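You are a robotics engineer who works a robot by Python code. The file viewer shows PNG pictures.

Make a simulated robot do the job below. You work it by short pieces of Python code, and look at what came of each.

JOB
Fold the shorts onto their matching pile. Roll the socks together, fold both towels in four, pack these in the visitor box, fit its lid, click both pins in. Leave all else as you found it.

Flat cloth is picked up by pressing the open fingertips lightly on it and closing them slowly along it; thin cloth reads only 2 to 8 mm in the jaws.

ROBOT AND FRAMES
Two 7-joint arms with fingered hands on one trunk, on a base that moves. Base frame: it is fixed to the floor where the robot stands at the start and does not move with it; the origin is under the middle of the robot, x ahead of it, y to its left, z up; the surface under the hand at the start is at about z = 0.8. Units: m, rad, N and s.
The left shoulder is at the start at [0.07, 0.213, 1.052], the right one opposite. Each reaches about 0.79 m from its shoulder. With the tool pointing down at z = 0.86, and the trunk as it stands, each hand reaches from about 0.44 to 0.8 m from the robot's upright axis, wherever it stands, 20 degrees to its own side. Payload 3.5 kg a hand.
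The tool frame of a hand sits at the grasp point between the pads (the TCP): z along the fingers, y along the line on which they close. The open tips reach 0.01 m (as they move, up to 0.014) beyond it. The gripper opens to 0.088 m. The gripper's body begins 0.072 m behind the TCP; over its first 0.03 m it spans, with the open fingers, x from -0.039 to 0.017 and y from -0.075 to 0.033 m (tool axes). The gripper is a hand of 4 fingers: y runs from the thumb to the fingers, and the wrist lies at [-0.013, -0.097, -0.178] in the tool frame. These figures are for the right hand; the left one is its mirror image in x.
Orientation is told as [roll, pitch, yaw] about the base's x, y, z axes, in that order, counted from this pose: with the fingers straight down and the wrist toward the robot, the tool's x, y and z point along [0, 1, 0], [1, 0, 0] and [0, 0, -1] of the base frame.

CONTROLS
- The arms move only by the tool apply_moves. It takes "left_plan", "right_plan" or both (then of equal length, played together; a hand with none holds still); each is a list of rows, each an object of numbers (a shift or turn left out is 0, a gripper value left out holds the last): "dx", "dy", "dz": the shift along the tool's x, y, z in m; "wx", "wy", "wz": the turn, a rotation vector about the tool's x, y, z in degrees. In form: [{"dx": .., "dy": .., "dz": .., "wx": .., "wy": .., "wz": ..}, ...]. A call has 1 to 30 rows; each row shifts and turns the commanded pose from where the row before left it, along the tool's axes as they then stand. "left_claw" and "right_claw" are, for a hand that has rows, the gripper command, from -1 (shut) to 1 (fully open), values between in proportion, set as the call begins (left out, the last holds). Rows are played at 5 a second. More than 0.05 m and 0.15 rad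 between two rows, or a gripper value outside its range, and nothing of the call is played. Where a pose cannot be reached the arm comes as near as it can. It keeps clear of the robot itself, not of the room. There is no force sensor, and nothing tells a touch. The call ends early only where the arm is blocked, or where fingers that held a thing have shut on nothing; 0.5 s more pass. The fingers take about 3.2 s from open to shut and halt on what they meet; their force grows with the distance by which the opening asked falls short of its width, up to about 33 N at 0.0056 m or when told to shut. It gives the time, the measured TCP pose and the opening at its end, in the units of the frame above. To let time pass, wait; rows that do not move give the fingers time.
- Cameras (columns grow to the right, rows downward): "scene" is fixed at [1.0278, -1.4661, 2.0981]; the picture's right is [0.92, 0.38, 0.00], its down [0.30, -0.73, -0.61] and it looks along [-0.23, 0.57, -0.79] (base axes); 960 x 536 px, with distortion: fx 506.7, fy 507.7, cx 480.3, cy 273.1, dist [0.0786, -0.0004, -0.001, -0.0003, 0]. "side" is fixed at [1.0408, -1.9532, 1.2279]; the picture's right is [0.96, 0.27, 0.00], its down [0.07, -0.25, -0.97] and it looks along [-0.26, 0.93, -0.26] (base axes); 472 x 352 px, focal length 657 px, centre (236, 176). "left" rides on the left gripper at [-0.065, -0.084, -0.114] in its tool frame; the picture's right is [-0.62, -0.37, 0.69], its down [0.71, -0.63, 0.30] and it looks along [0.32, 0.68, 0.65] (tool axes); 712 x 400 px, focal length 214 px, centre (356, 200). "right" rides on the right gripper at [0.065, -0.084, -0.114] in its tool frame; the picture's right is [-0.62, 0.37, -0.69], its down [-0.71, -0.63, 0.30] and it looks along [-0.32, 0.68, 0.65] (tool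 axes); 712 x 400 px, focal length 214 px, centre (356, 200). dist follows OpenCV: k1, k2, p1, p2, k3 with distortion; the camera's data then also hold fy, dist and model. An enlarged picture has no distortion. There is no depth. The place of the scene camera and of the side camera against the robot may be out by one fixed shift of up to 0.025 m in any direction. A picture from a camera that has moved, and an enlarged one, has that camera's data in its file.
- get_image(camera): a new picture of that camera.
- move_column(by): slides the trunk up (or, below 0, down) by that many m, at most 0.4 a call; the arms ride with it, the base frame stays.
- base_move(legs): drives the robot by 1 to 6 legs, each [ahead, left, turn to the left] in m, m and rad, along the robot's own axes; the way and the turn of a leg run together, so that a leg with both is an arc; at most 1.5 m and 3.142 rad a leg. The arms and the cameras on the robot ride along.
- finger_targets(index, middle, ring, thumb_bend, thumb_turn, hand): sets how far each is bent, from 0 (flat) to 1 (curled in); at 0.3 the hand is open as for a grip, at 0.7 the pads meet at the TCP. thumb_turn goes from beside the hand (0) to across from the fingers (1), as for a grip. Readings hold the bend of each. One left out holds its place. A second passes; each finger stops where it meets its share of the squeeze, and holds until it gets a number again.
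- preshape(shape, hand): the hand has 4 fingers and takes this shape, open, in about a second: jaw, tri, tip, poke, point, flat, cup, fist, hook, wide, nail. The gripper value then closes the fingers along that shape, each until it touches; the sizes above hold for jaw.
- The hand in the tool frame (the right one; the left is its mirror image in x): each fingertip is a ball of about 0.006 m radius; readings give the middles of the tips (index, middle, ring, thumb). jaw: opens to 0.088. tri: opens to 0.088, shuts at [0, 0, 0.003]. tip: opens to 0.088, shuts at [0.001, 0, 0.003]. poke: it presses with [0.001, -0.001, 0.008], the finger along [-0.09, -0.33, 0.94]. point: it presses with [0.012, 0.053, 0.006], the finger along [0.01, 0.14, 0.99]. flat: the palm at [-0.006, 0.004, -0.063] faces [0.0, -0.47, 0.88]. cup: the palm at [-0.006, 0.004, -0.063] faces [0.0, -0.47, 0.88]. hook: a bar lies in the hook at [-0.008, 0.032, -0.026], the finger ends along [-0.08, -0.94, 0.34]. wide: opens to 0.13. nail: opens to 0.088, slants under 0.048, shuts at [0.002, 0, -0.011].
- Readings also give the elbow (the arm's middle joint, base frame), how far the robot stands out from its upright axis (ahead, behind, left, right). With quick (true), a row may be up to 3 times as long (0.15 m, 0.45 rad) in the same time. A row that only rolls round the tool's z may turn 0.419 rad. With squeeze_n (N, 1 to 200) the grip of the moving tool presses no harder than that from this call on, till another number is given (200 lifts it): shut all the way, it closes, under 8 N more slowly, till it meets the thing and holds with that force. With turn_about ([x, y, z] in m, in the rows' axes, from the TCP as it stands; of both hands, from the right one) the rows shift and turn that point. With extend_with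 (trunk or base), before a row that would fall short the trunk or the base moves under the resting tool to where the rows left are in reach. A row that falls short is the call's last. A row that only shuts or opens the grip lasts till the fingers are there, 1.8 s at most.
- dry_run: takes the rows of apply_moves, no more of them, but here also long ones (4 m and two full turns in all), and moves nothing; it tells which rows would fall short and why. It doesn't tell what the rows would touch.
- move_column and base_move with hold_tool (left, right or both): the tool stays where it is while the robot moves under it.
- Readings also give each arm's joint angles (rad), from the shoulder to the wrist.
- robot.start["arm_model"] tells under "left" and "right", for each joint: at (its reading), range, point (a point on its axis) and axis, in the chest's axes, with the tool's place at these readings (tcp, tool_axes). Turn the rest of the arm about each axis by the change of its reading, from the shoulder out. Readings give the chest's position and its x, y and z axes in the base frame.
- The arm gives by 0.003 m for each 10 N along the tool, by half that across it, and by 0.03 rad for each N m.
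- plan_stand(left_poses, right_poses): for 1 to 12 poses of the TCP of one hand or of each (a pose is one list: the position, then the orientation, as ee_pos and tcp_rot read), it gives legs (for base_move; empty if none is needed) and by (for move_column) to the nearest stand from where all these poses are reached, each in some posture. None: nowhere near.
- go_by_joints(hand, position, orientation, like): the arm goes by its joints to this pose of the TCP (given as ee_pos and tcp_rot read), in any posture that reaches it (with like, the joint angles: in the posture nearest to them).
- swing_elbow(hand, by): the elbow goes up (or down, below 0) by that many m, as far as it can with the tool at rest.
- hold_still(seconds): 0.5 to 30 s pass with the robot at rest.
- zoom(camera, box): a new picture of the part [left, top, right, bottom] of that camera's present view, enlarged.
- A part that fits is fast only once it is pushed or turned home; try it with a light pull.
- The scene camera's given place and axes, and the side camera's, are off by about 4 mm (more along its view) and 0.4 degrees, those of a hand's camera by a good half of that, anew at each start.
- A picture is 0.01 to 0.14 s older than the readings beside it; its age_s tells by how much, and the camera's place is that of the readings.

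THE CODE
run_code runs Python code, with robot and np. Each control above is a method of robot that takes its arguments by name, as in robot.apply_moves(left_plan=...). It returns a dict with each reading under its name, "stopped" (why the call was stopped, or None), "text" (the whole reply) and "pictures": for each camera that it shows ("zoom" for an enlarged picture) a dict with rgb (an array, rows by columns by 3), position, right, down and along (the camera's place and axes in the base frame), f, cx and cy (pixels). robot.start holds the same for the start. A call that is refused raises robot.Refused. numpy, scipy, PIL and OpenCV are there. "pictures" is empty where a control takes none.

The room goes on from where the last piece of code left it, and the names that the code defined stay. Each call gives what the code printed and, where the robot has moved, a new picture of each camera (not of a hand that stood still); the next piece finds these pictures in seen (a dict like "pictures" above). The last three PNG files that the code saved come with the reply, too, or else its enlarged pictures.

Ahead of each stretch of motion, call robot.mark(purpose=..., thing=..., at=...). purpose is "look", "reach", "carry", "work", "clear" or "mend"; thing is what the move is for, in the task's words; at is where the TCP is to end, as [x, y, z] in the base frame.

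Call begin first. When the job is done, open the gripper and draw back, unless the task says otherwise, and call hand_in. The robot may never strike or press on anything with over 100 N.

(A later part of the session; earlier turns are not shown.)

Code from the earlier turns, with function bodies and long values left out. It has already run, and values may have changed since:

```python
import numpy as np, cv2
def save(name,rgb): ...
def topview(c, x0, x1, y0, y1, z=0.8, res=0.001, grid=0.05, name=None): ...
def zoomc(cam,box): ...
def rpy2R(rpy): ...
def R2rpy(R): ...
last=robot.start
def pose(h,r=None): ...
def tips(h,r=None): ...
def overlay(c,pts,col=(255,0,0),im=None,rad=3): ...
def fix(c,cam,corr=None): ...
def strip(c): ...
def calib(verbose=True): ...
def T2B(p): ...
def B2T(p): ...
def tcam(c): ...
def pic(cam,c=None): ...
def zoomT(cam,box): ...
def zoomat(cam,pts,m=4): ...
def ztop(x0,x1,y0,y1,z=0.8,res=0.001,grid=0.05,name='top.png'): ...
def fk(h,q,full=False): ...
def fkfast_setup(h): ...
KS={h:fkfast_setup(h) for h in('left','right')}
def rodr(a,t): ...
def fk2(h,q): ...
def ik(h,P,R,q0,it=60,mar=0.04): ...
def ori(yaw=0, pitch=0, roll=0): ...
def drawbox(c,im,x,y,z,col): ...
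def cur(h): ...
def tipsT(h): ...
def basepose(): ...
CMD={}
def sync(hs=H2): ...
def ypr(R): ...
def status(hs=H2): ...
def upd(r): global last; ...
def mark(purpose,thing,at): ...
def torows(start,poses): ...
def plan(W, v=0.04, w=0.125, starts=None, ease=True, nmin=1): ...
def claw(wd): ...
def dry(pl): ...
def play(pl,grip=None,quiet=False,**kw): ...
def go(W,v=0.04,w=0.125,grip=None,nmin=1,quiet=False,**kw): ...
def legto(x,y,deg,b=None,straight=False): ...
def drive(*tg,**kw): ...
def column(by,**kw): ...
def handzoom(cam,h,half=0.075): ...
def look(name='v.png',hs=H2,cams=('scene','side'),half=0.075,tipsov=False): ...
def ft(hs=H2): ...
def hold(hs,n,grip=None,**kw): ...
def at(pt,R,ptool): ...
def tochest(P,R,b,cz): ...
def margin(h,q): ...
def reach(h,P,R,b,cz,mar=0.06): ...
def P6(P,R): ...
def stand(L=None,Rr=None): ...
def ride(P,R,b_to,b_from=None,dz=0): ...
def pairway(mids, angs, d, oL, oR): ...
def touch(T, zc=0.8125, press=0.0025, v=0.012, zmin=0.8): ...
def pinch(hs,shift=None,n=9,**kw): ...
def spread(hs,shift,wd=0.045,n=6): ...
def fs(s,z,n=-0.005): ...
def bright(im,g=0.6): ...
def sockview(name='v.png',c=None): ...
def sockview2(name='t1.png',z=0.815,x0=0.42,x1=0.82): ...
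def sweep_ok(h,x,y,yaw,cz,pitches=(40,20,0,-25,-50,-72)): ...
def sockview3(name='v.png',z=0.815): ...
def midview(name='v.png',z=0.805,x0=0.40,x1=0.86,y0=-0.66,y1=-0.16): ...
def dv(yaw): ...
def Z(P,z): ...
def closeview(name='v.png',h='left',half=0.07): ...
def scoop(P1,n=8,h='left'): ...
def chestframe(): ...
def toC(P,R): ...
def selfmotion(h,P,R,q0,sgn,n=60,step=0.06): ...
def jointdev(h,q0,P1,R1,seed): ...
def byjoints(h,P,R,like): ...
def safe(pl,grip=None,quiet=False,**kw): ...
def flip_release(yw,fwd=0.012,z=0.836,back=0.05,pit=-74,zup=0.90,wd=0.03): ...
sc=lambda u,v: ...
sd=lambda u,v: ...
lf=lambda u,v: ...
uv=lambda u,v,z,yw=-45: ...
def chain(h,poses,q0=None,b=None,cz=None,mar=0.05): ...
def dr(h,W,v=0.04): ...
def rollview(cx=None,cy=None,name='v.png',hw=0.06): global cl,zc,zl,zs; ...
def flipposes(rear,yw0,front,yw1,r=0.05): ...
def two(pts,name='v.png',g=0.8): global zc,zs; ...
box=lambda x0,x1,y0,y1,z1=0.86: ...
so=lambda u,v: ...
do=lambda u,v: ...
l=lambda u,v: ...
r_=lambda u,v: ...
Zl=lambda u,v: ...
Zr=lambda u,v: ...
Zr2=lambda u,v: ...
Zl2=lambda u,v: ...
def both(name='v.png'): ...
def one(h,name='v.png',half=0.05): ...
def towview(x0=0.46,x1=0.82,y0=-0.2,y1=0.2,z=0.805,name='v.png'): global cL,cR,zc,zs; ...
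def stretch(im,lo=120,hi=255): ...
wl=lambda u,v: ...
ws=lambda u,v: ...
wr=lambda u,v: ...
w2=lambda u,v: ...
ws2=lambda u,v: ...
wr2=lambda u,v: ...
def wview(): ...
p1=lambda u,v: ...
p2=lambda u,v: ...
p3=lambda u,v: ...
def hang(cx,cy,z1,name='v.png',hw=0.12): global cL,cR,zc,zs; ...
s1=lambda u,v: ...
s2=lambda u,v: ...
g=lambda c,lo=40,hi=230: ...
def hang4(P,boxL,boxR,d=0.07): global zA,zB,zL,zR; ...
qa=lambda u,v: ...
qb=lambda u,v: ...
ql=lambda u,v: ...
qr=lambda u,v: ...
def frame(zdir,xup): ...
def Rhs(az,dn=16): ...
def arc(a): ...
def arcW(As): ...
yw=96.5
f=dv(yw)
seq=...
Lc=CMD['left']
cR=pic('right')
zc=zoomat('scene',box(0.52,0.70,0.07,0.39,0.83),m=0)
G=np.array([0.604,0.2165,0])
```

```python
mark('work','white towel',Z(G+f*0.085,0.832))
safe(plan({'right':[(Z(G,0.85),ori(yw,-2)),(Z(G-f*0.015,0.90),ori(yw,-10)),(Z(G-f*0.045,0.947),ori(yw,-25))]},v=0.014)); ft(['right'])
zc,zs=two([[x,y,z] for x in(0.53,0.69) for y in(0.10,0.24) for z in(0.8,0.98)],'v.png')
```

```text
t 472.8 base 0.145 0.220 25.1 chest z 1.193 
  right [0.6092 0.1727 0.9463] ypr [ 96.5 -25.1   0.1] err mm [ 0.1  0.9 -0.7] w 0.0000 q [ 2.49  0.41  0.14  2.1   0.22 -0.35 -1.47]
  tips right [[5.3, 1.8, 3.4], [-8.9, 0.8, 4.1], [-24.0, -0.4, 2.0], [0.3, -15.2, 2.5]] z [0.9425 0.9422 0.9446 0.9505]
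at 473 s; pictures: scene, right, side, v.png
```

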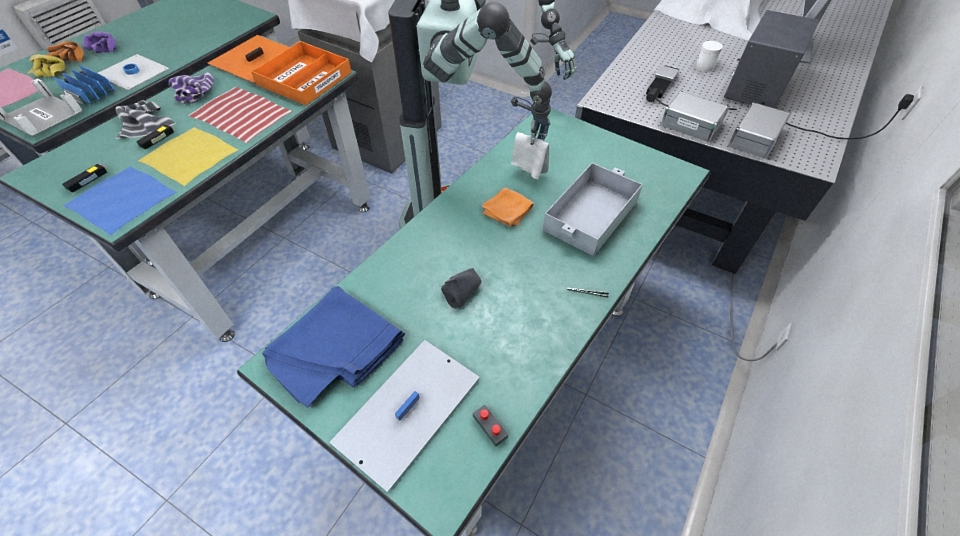

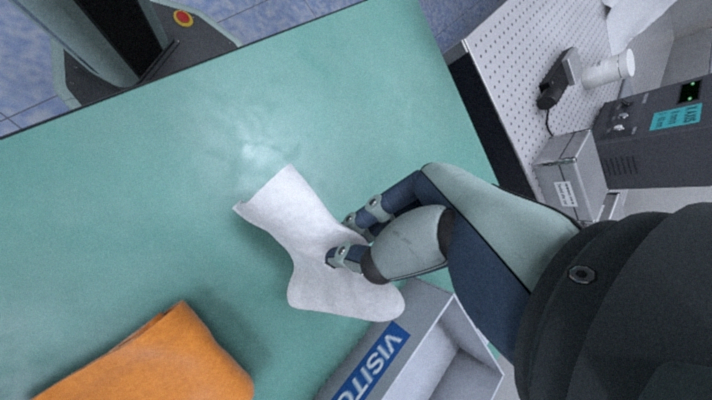

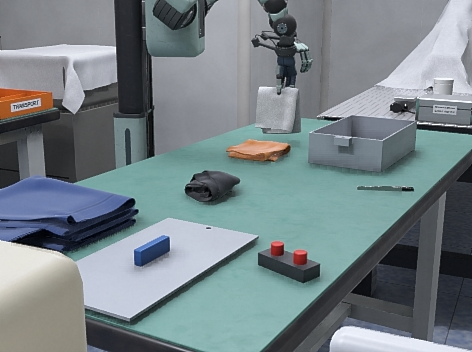

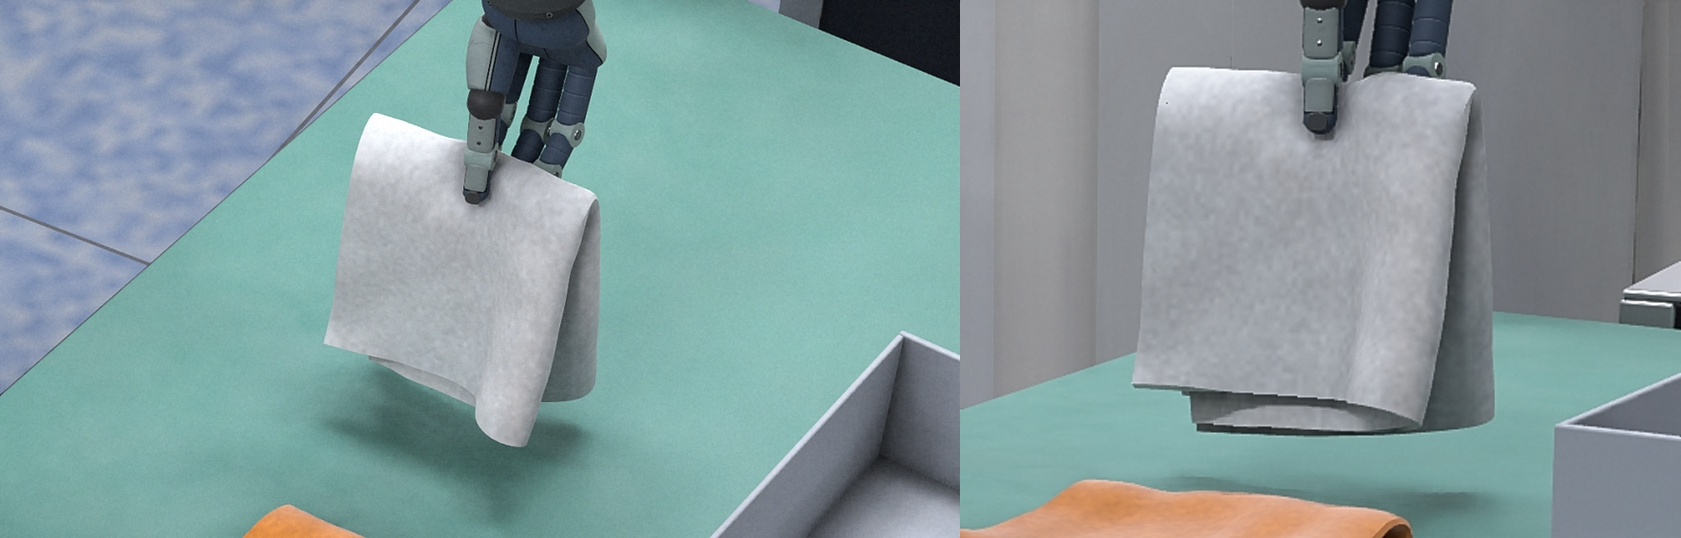

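```python
P0=CMD['right'][0].copy()
D=[(Z(P0+f*u,z),ori(yw,p)) for u,z,p in [(0.009,0.934,-36),(0.052,0.909,-42),(0.088,0.883,-47),(0.115,0.857,-51),(0.139,0.831,-55)]]
safe(plan({'right':D},v=0.012))
zc,zs=two([[x,y,z] for x in(0.52,0.68) for y in(0.18,0.36) for z in(0.8,0.88)],'v.png')
cL=pic('left')
save('t.png',np.hstack([topview(c,0.49,0.71,0.16,0.39,z=0.812,res=0.0004,grid=0.02) for c in (zc,cL)]))
```

```text
t 478.9 base 0.145 0.220 25.1 chest z 1.192 
  right [0.594  0.3104 0.8302] ypr [ 96.5 -55.1   0.2] err mm [ 0.6  0.5 -0.8] w 0.0000 q [ 1.86 -0.3   0.38  1.35  0.65 -0.63 -1.17]
at 479 s; pictures: scene, right, side, v.png, t.png
```

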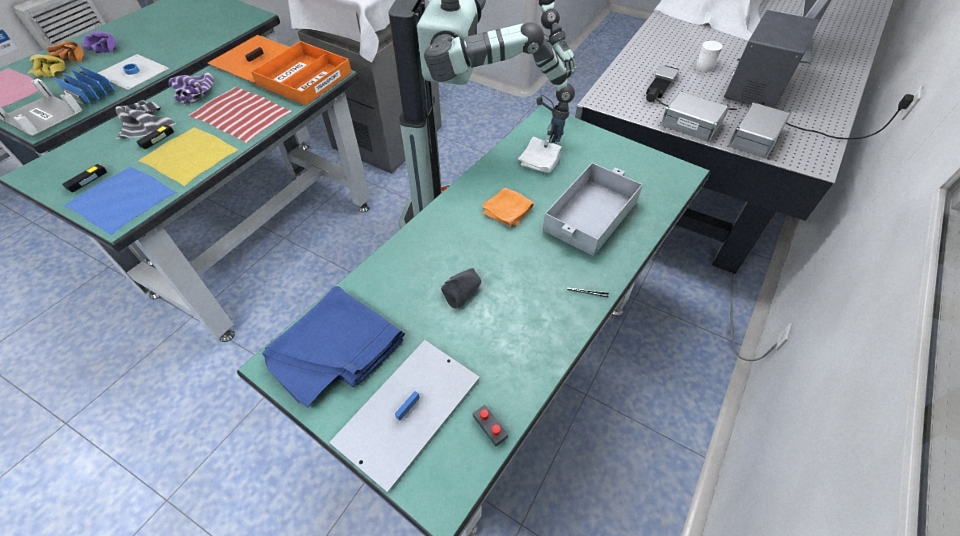

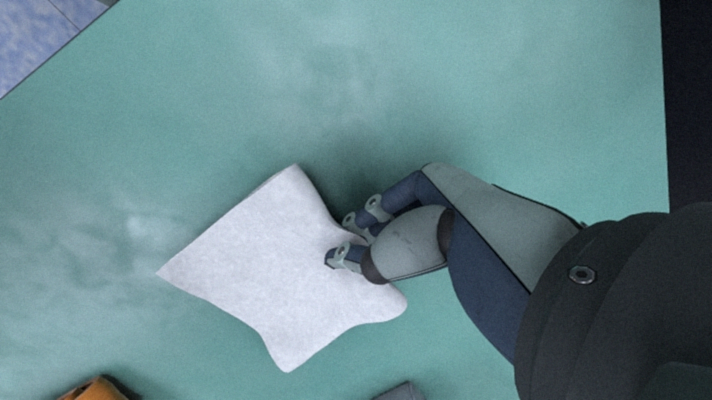

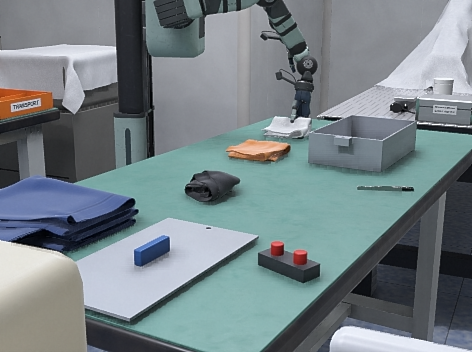

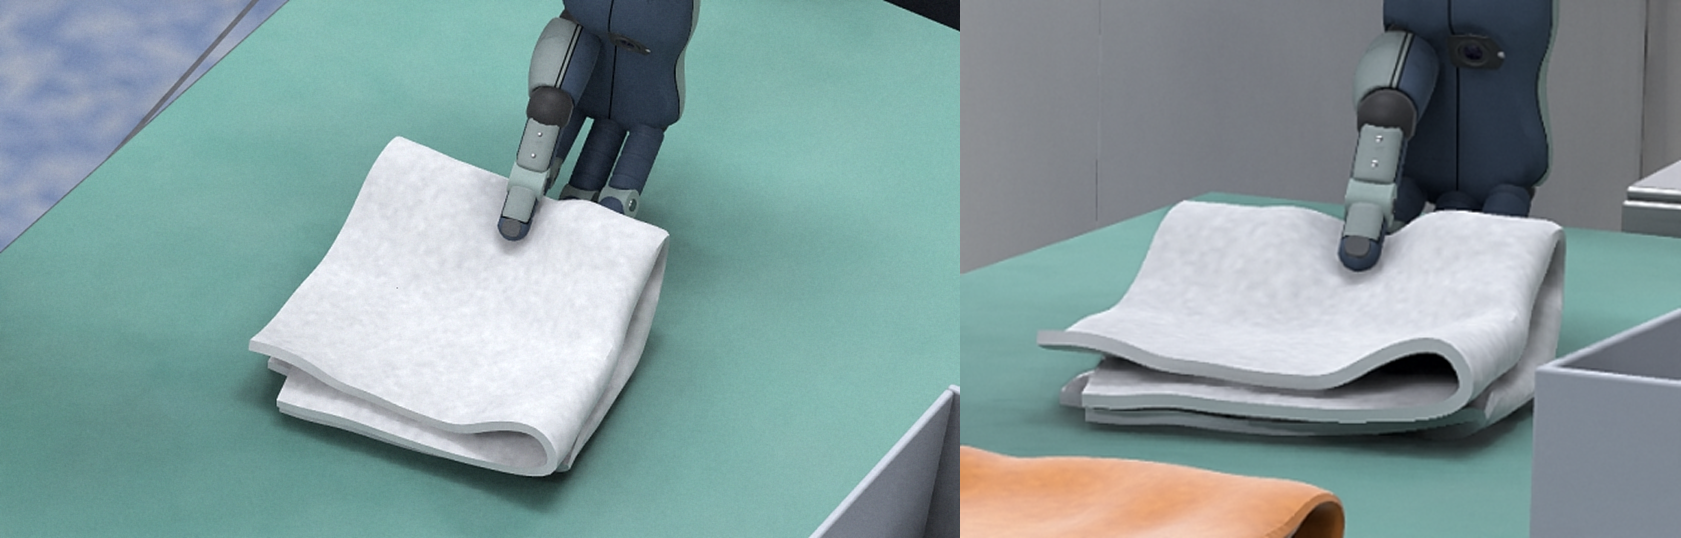

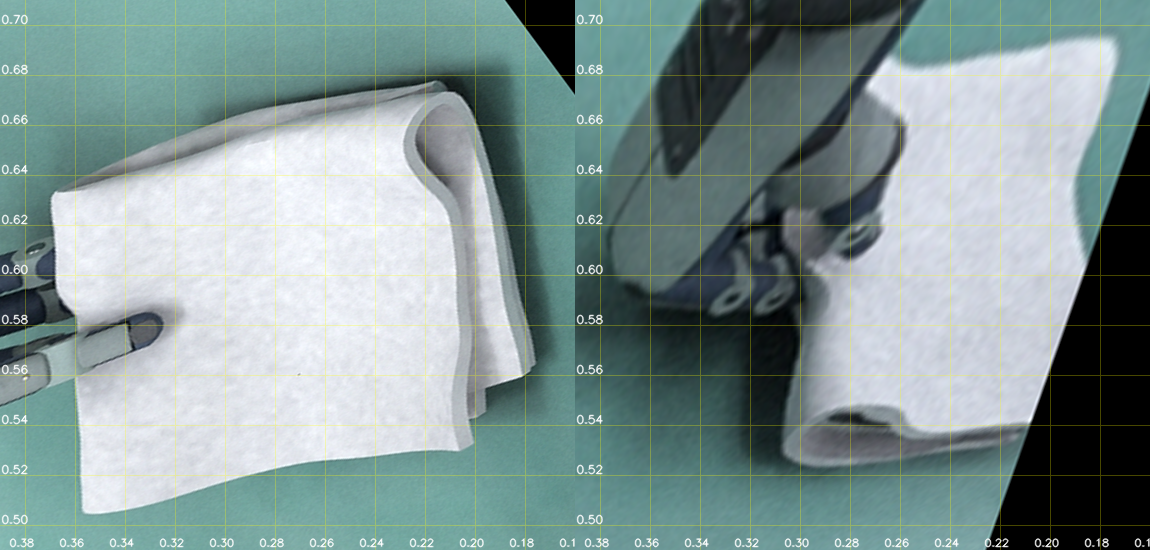

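```python
P=CMD['right'][0].copy()
W={'right':[(Z(P+f*0.001,0.837),ori(yw,-54)),(Z(P+f*0.02,0.838),ori(yw,-50)),(Z(P+f*0.052,0.845),ori(yw,-43)),(Z(P+f*0.06,0.868),ori(yw,-37))]}
mark('clear','white towel',W['right'][-1][0])
safe(plan(W,v=[0.0016,0.007,0.011,0.012]),grip={'right':0.036})
upd(robot.hold_still(seconds=1.0))
zc,zs=two([[x,y,z] for x in(0.52,0.68) for y in(0.18,0.37) for z in(0.8,0.88)],'v.png')
cL=pic('left'); cR=pic('right')
save('t.png',np.hstack([topview(c,0.49,0.71,0.16,0.39,z=0.818,res=0.0004,grid=0.02) for c in (zc,cL,cR)]))
```

```text
t 481.9 base 0.145 0.220 25.1 chest z 1.192 
  right [0.5866 0.3707 0.8673] ypr [ 96.6 -37.    0.1] err mm [ 0.   1.1 -0.7] w 0.0368 q [ 2.   -0.15  0.55  1.48  0.5  -0.5  -1.13]
at 483 s; pictures: scene, right, side, v.png, t.png
```

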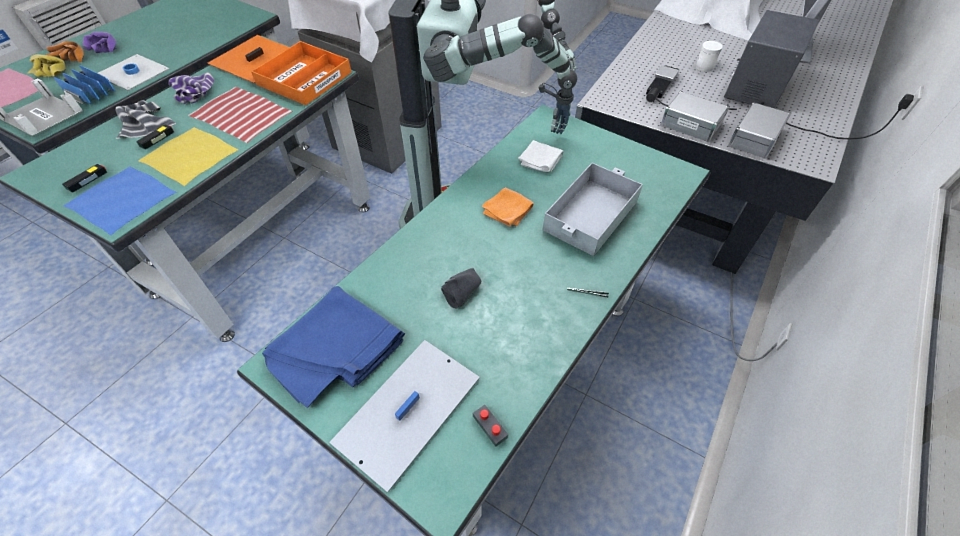

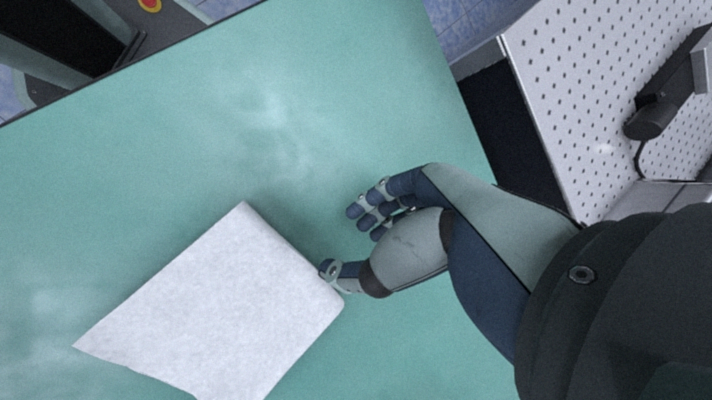

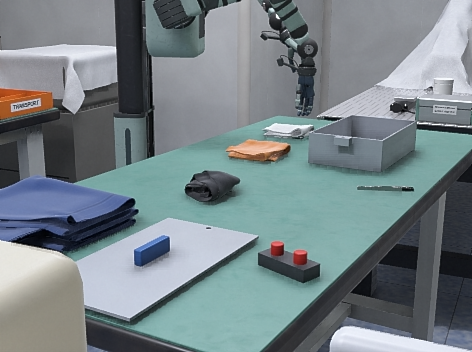

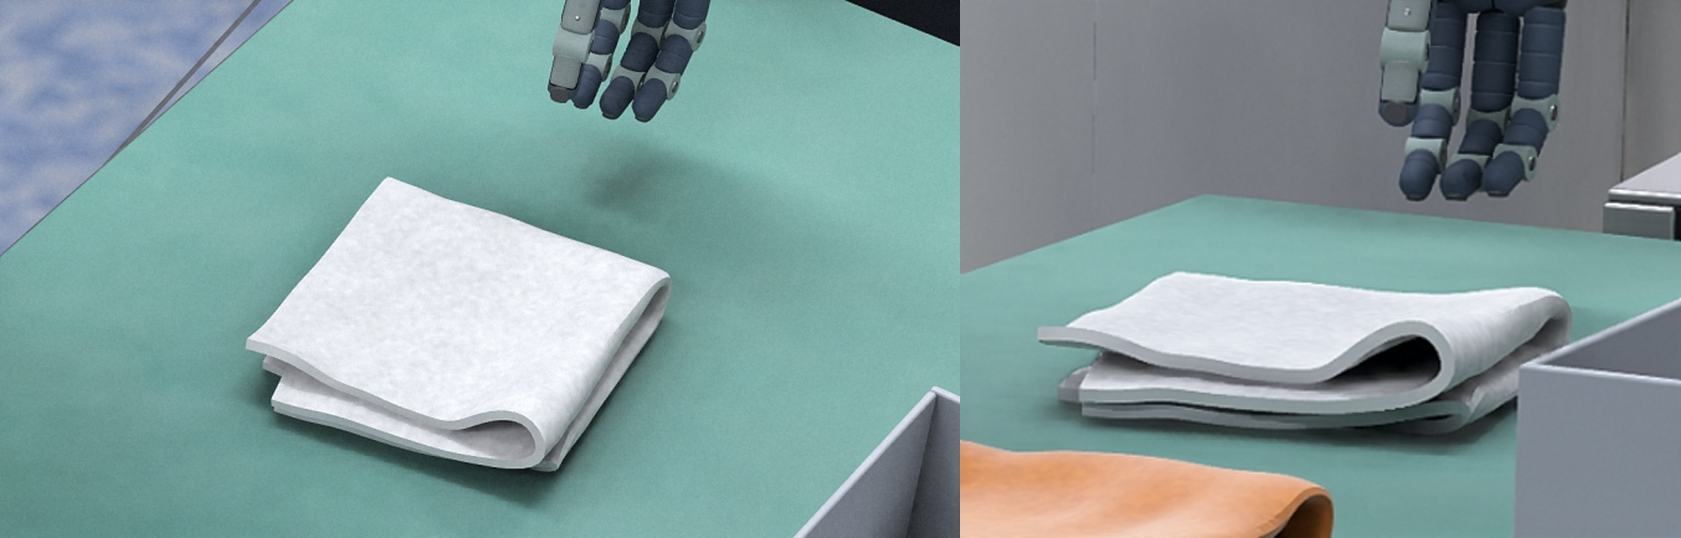

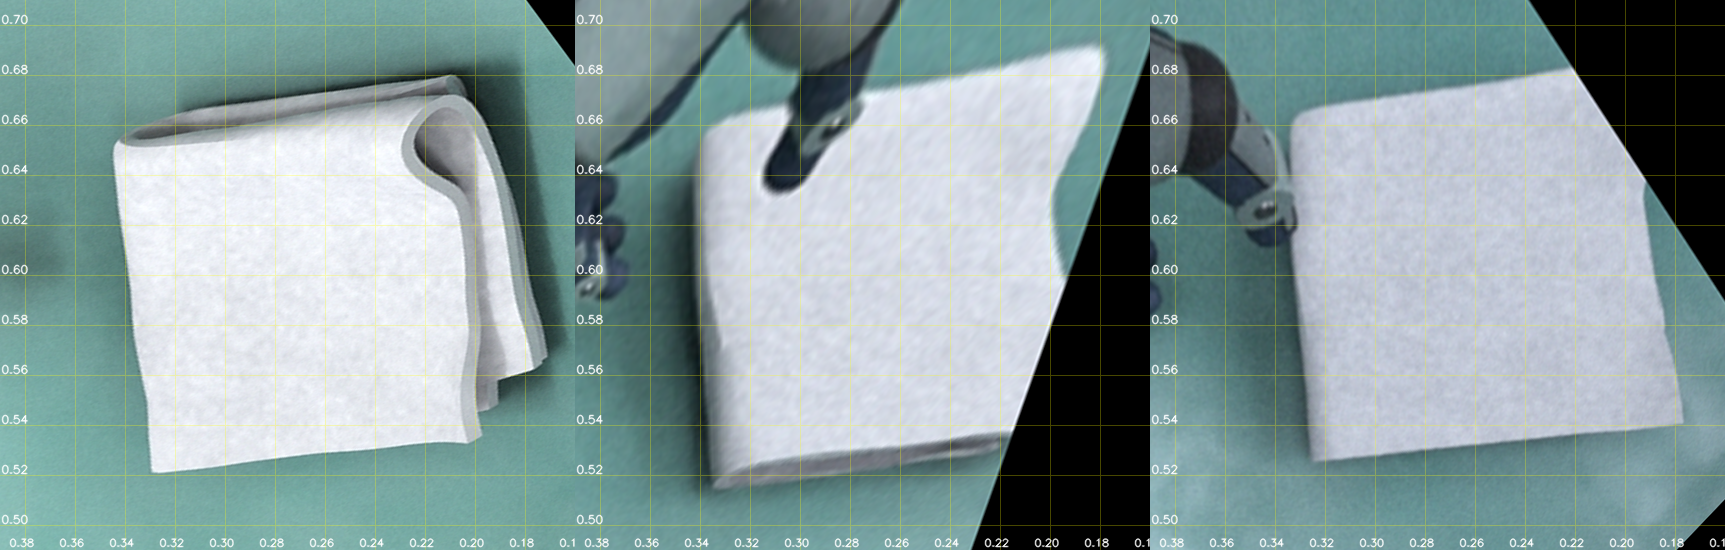

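```python
status()
```

```text
t 482.9 base 0.145 0.220 25.1 chest z 1.192 
  left [0.4941 0.5559 0.9763] ypr [-14.9   4.9  -0.1] err mm [-0.5  1.5 -1.2] w 0.0288 q [ 2.44  0.7   0.36  2.22  0.14  0.17 -1.04]
  right [0.5865 0.3705 0.867 ] ypr [ 96.6 -37.    0.1] err mm [-0.1  1.  -1. ] w 0.0368 q [ 2.   -0.15  0.55  1.48  0.5  -0.5  -1.13]
at 483 s; pictures: none, as the robot has not moved
```

```python
towview(0.46,1.05,-0.2,0.42,z=0.82)
save('s.png',cv2.resize(pic('scene')['rgb'],(1440,804)))
save('r.png',cv2.resize(cR['rgb'],(1424,800)))
ft(['right'])
```

```text
tips right [[5.1, 24.0, 3.1], [-9.1, 23.6, 2.7], [-23.5, 24.5, -0.4], [0.3, -25.5, 2.5]] z [0.8501 0.8506 0.8525 0.8804]
at 483 s; pictures: v.png, s.png, r.png
```

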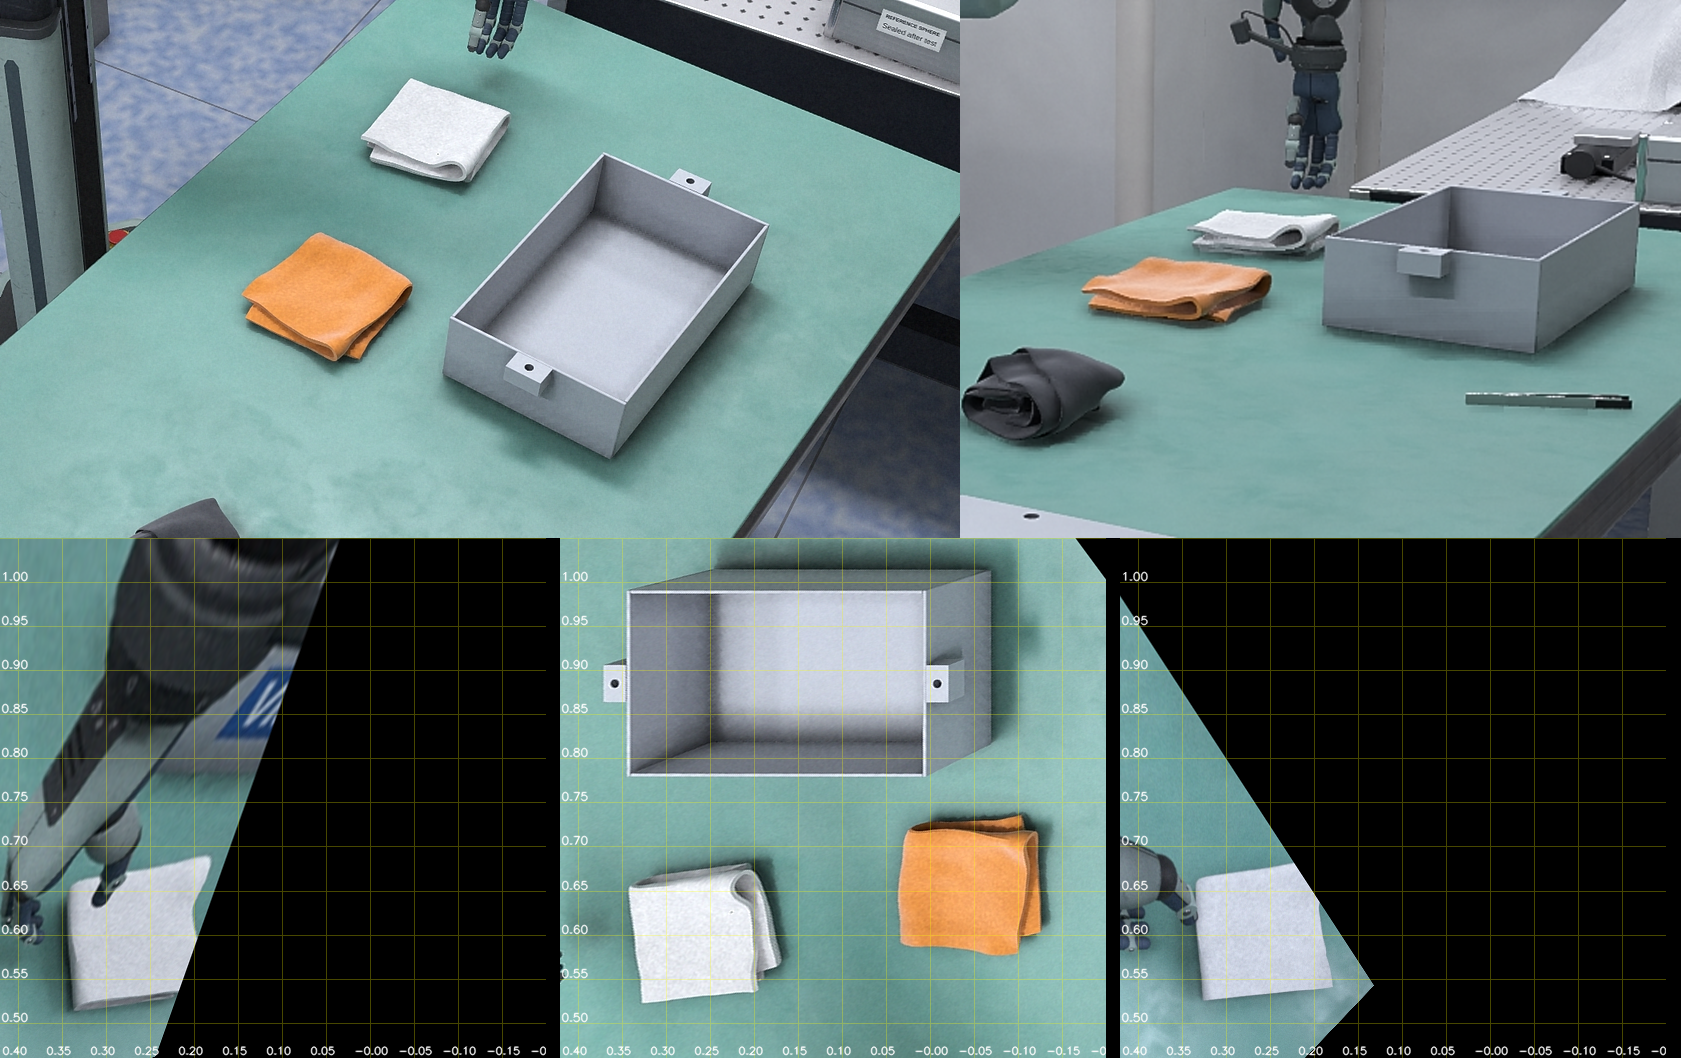

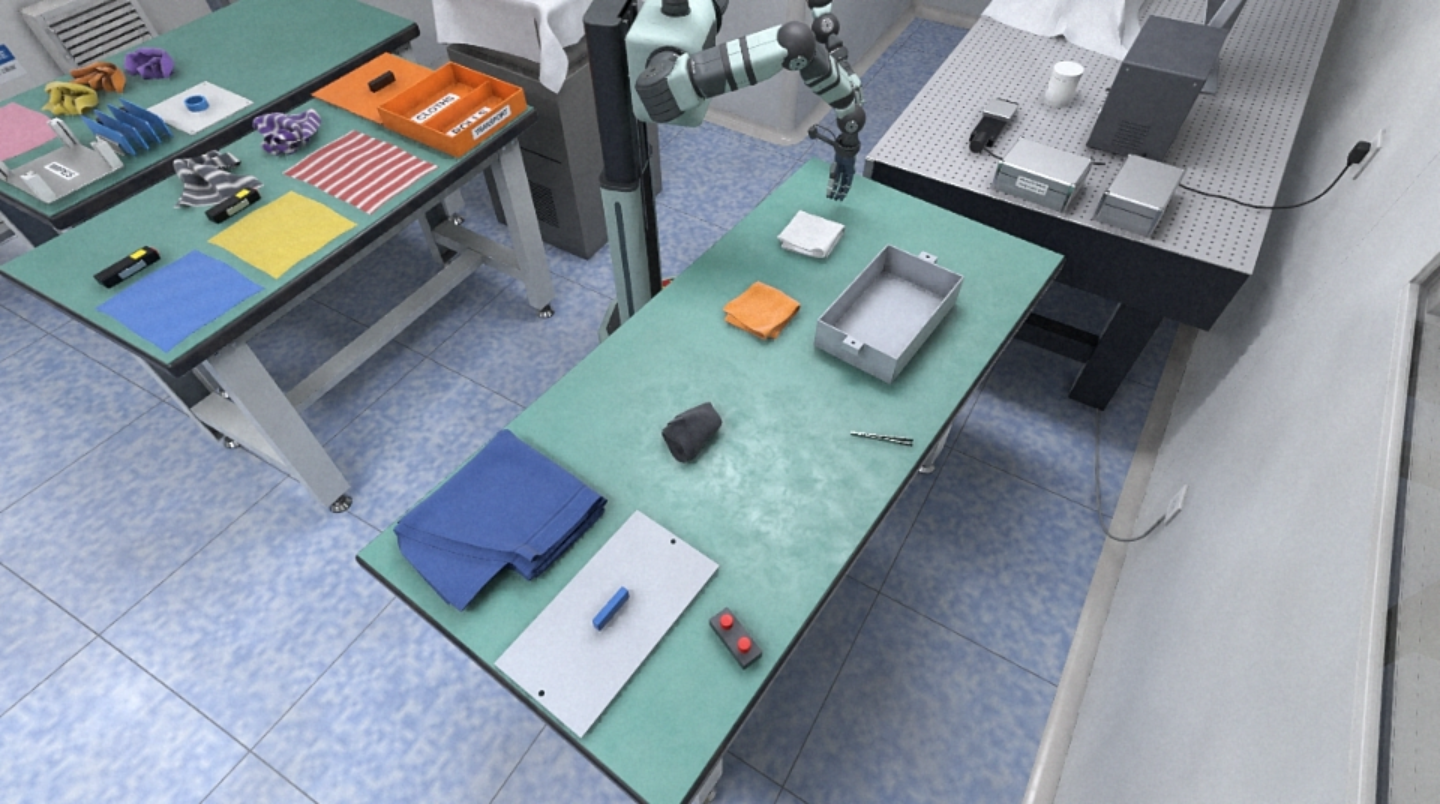

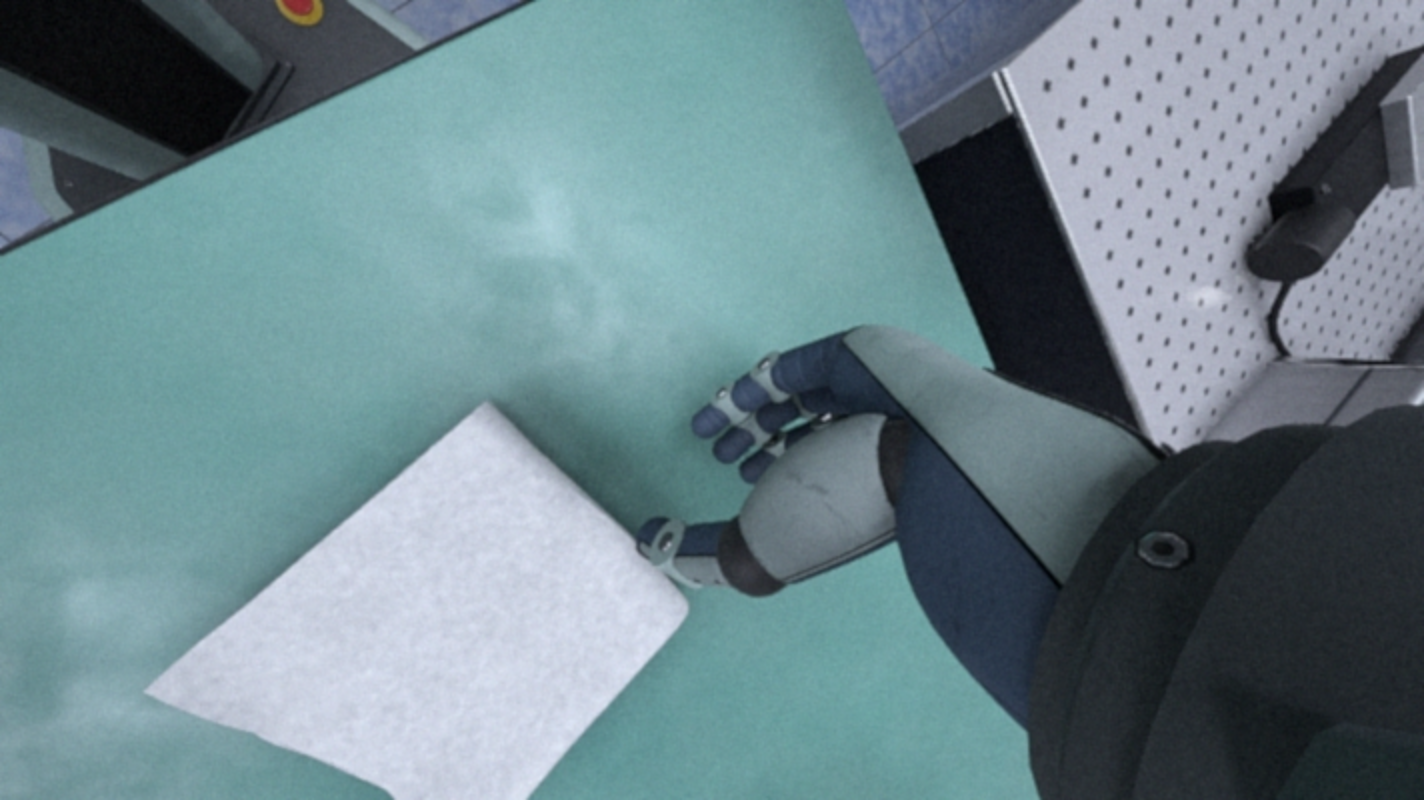

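```python
print([k for k in last.keys()])
def qnow(h):
    for k in last:
        if h in k and 'joint' in k: return np.array(last[k])
print(qnow('right'))
print(robot.start['arm_model']['right'])
```

```text
['stopped', 'text', 't', 'left_ee_pos', 'left_tcp_rot', 'left_grip_width', 'left_shape', 'left_bend', 'left_fingertips', 'left_joint angles', 'left_elbow', 'right_ee_pos', 'right_tcp_rot', 'right_grip_width', 'right_shape', 'right_bend', 'right_fingertips', 'right_joint angles', 'right_elbow', 'trunk travel left (down, up)', 'robot x, y, heading', 'stands out', 'chest position', 'chest axes', 'pictures']
[ 1.997 -0.15   0.548  1.482  0.499 -0.497 -1.129]
{'at': [2.5419, 0.51819, -1.28823, 1.72247, -1.08472, -0.21328, -0.67474], 'range': [[-1.15192, 2.96706], [-0.40143, 2.56563], [-2.56563, 2.56563], [0.03491, 2.51327], [-1.46608, 1.46608], [-2.00713, 2.00713], [-3.00197, 3.00197]], 'point': [[0.0673, -0.144, 0.0005], [0.0673, -0.2115, 0.0006], [0.1106, -0.2553, 0.0643], [0.2104, -0.3815, 0.1969], [0.1998, -0.5657, 0.0707], [0.2518, -0.5756, 0.0215], [0.2849, -0.5758, -0.0225]], 'axis': [[0.0, -1.0, 0.0013], [0.8269, -0.0007, -0.5624], [0.4886, -0.4943, 0.719], [0.8718, 0.2417, -0.4262], [-0.4774, 0.6148, -0.6278], [-0.5047, -0.7767, -0.3769], [0.602, -0.0037, -0.7985]], 'slides': [False, False, False, False, False, False, False], 'tcp': [0.3488, -0.5635, -0.1563], 'tool_axes': [[0.0075, 1.0, 0.001], [1.0, -0.0075, 0.0002], [0.0002, 0.001, -1.0]]}
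at 483 s; pictures: none, as the robot has not moved
```

```python
DRP=[(0,0.947,-25),(0.009,0.934,-36),(0.052,0.909,-42),(0.088,0.883,-47),(0.115,0.857,-51),(0.139,0.831,-55)]
def drape_poses(x,y0,dz,yaw=90):
    return [(np.array([x,y0,0])+dv(yaw)*u+[0,0,z+dz],ori(yaw,p)) for u,z,p in DRP]
def seqs():
    S=[(np.array([0.909,-0.005,1.04]),ori(90,-25))]+drape_poses(0.909,-0.015,0.005)+[(np.array([0.909,0.165,0.87]),ori(90,-43)),(np.array([0.89,0.15,0.95]),ori(90,-40)),
       (np.array([0.78,0.09,0.94]),ori(90,-42)),(np.array([0.657,0.045,0.86]),ori(90,-46)),(np.array([0.657,0.005,0.815]),ori(90,-46)),(np.array([0.657,-0.06,0.93]),ori(90,-35)),(np.array([0.70,-0.06,1.03]),ori(90,-25))]
    return S
S=seqs(); rg=KS['right'][5]; res=[]
for bx in (0.30,0.33,0.36,0.39):
  for by in (-0.10,-0.06,-0.02,0.02,0.06):
    if np.hypot(bx-0.495,by-0.38)<0.37: continue
    for dg in (10,20,30,40):
      for cz in (1.08,1.14,1.19):
        o=chain('right',S,qnow('right'),(bx,by,dg),cz,mar=0.06)
        e=max(a[1] for a in o)
        if e<1e-3:
            Q=np.array([a[0] for a in o]); m=np.minimum(Q-rg[:,0],rg[:,1]-Q).min(0)
            res.append((min(m[0],m[1],m[2],m[4],m[5],m[6],Q[:,3].min()-0.45,m[3]),bx,by,dg,cz,m.round(2),Q[:,3].min().round(2)))
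res.sort(key=lambda a:-a[0])
for r in res[:20]: print(r)
print(len(res))
```

```text
(np.float64(-0.35364590169530374), 0.3, 0.06, 20, 1.08, array([0.3 , 0.06, 1.28, 0.06, 0.06, 0.28, 1.12]), np.float64(0.1))
1
at 483 s; pictures: none, as the robot has not moved
```

```python
def search(S,bxs,bys,dgs,czs,h='right',q0=None,top=12):
    rg=KS[h][5]; res=[]
    for bx in bxs:
      for by in bys:
        if np.hypot(bx-0.495,by-0.38)<0.365 or np.hypot(bx-0.495,by+0.818)<0.365: continue
        for dg in dgs:
          for cz in czs:
            o=chain(h,S,qnow(h) if q0 is None else q0,(bx,by,dg),cz,mar=0.04)
            e=max(a[1] for a in o)
            if e<1e-3:
                Q=np.array([a[0] for a in o]); m=np.minimum(Q-rg[:,0],rg[:,1]-Q).min(0)
                res.append((round(float(min(m[0],m[1],m[2],m[4],m[5],m[6],Q[:,3].min()-0.45,Q[:,3].max()*-1+2.51)),2),bx,by,dg,cz,m.round(2).tolist()))
    res.sort(key=lambda a:-a[0])
    for r in res[:top]: print(r)
    print(len(res)); return res
S=seqs()
print('box'); r1=search(S[:9],(0.33,0.36,0.39),(-0.06,-0.02,0.02),(15,25,35,45,55),(1.08,1.14,1.19))
print('orange'); r2=search(S[10:],(0.24,0.30,0.36,0.39),(-0.06,-0.02,0.02,0.06),(15,25,35,45,55),(1.08,1.14,1.19))
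```

```text
box
(0.3, 0.33, 0.02, 35, 1.19, [0.35, 0.3, 2.13, 0.72, 0.76, 1.01, 1.4])
(0.28, 0.36, 0.02, 35, 1.19, [0.28, 0.32, 2.1, 0.66, 0.78, 1.15, 1.44])
(0.27, 0.33, 0.02, 35, 1.14, [0.27, 0.31, 2.16, 0.8, 0.75, 1.0, 1.4])
(0.24, 0.36, -0.06, 45, 1.19, [0.24, 0.36, 2.12, 0.63, 0.73, 1.03, 1.55])
(0.22, 0.33, -0.06, 45, 1.14, [0.22, 0.36, 2.19, 0.69, 0.69, 0.87, 1.5])
(0.21, 0.33, -0.02, 35, 1.08, [0.27, 0.21, 2.21, 0.69, 0.69, 0.76, 1.45])
(0.21, 0.36, -0.02, 35, 1.14, [0.27, 0.21, 2.1, 0.71, 0.73, 0.96, 1.53])
(0.21, 0.39, -0.02, 35, 1.19, [0.3, 0.21, 2.04, 0.58, 0.76, 1.1, 1.57])
(0.21, 0.39, 0.02, 35, 1.19, [0.21, 0.33, 2.06, 0.53, 0.76, 1.26, 1.48])
(0.2, 0.33, -0.02, 45, 1.19, [0.2, 0.46, 2.18, 0.71, 0.74, 1.08, 1.41])
(0.2, 0.33, 0.02, 35, 1.08, [0.2, 0.31, 2.2, 0.83, 0.72, 0.94, 1.36])
(0.2, 0.36, -0.02, 35, 1.19, [0.36, 0.2, 2.07, 0.67, 0.73, 0.96, 1.53])
74
orange
(0.29, 0.24, 0.06, 15, 1.19, [0.3, 0.29, 2.07, 0.36, 0.92, 1.39, 1.48])
(0.28, 0.24, -0.02, 25, 1.19, [0.28, 0.31, 2.05, 0.33, 0.88, 1.46, 1.65])
(0.25, 0.24, -0.06, 25, 1.14, [0.26, 0.25, 1.98, 0.39, 0.84, 1.31, 1.72])
(0.23, 0.24, 0.02, 15, 1.14, [0.26, 0.23, 1.98, 0.39, 0.88, 1.26, 1.56])
(0.22, 0.24, -0.06, 25, 1.19, [0.36, 0.22, 2.03, 0.41, 0.86, 1.46, 1.73])
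(0.2, 0.24, 0.02, 15, 1.19, [0.36, 0.2, 2.03, 0.41, 0.9, 1.4, 1.57])
(0.2, 0.3, -0.06, 25, 1.19, [0.29, 0.2, 1.92, 0.22, 0.83, 1.56, 1.87])
(0.19, 0.24, 0.06, 15, 1.14, [0.19, 0.32, 2.03, 0.34, 0.9, 1.25, 1.47])
(0.18, 0.24, -0.02, 15, 1.08, [0.24, 0.18, 1.91, 0.48, 0.84, 1.08, 1.62])
(0.18, 0.24, 0.02, 25, 1.19, [0.18, 0.4, 2.09, 0.26, 0.9, 1.45, 1.55])
(0.18, 0.3, -0.06, 25, 1.14, [0.18, 0.23, 1.87, 0.2, 0.82, 1.39, 1.87])
(0.18, 0.3, 0.02, 15, 1.19, [0.26, 0.18, 1.93, 0.2, 0.87, 1.5, 1.67])
72
at 483 s; pictures: none, as the robot has not moved
```

```python
sync()
yw=94; f=dv(yw); E=np.array([0.592,0.327,0])
R=ori(yw,-48)
mark('reach','white towel',Z(E-0.008*f,0.829))
pl=plan({'right':[(Z(E+0.024*f,0.838),R),(Z(E+0.010*f,0.8305),R),(Z(E-0.008*f,0.829),R)]},v=[0.02,0.012,0.009])
safe(pl,grip={'right':0.037}); ft(['right']); print(tipsT('right').round(4))
two(box(0.52,0.70,0.17,0.40,0.88))
cR=pic('right'); save('r.png',cv2.resize(cR['rgb'],(1424,800)))
```

```text
t 484.8 base 0.145 0.220 25.1 chest z 1.192 
  right [0.5939 0.3203 0.8299] ypr [ 94.  -47.8  -0.4] err mm [1.3 1.3 0.9] w 0.0364 q [ 1.89 -0.2   0.45  1.42  0.6  -0.53 -1.14]
  tips right [[5.1, 24.0, 3.1], [-9.3, 23.4, 3.1], [-22.8, 24.7, 0.5], [0.3, -25.5, 2.5]] z [0.81   0.8105 0.8114 0.8471]
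[[0.5879 0.3337 0.81  ]
 [0.6023 0.3344 0.8105]
 [0.6155 0.3382 0.8114]
 [0.5949 0.3013 0.8471]]
at 485 s; pictures: scene, right, side, v.png, r.png
```

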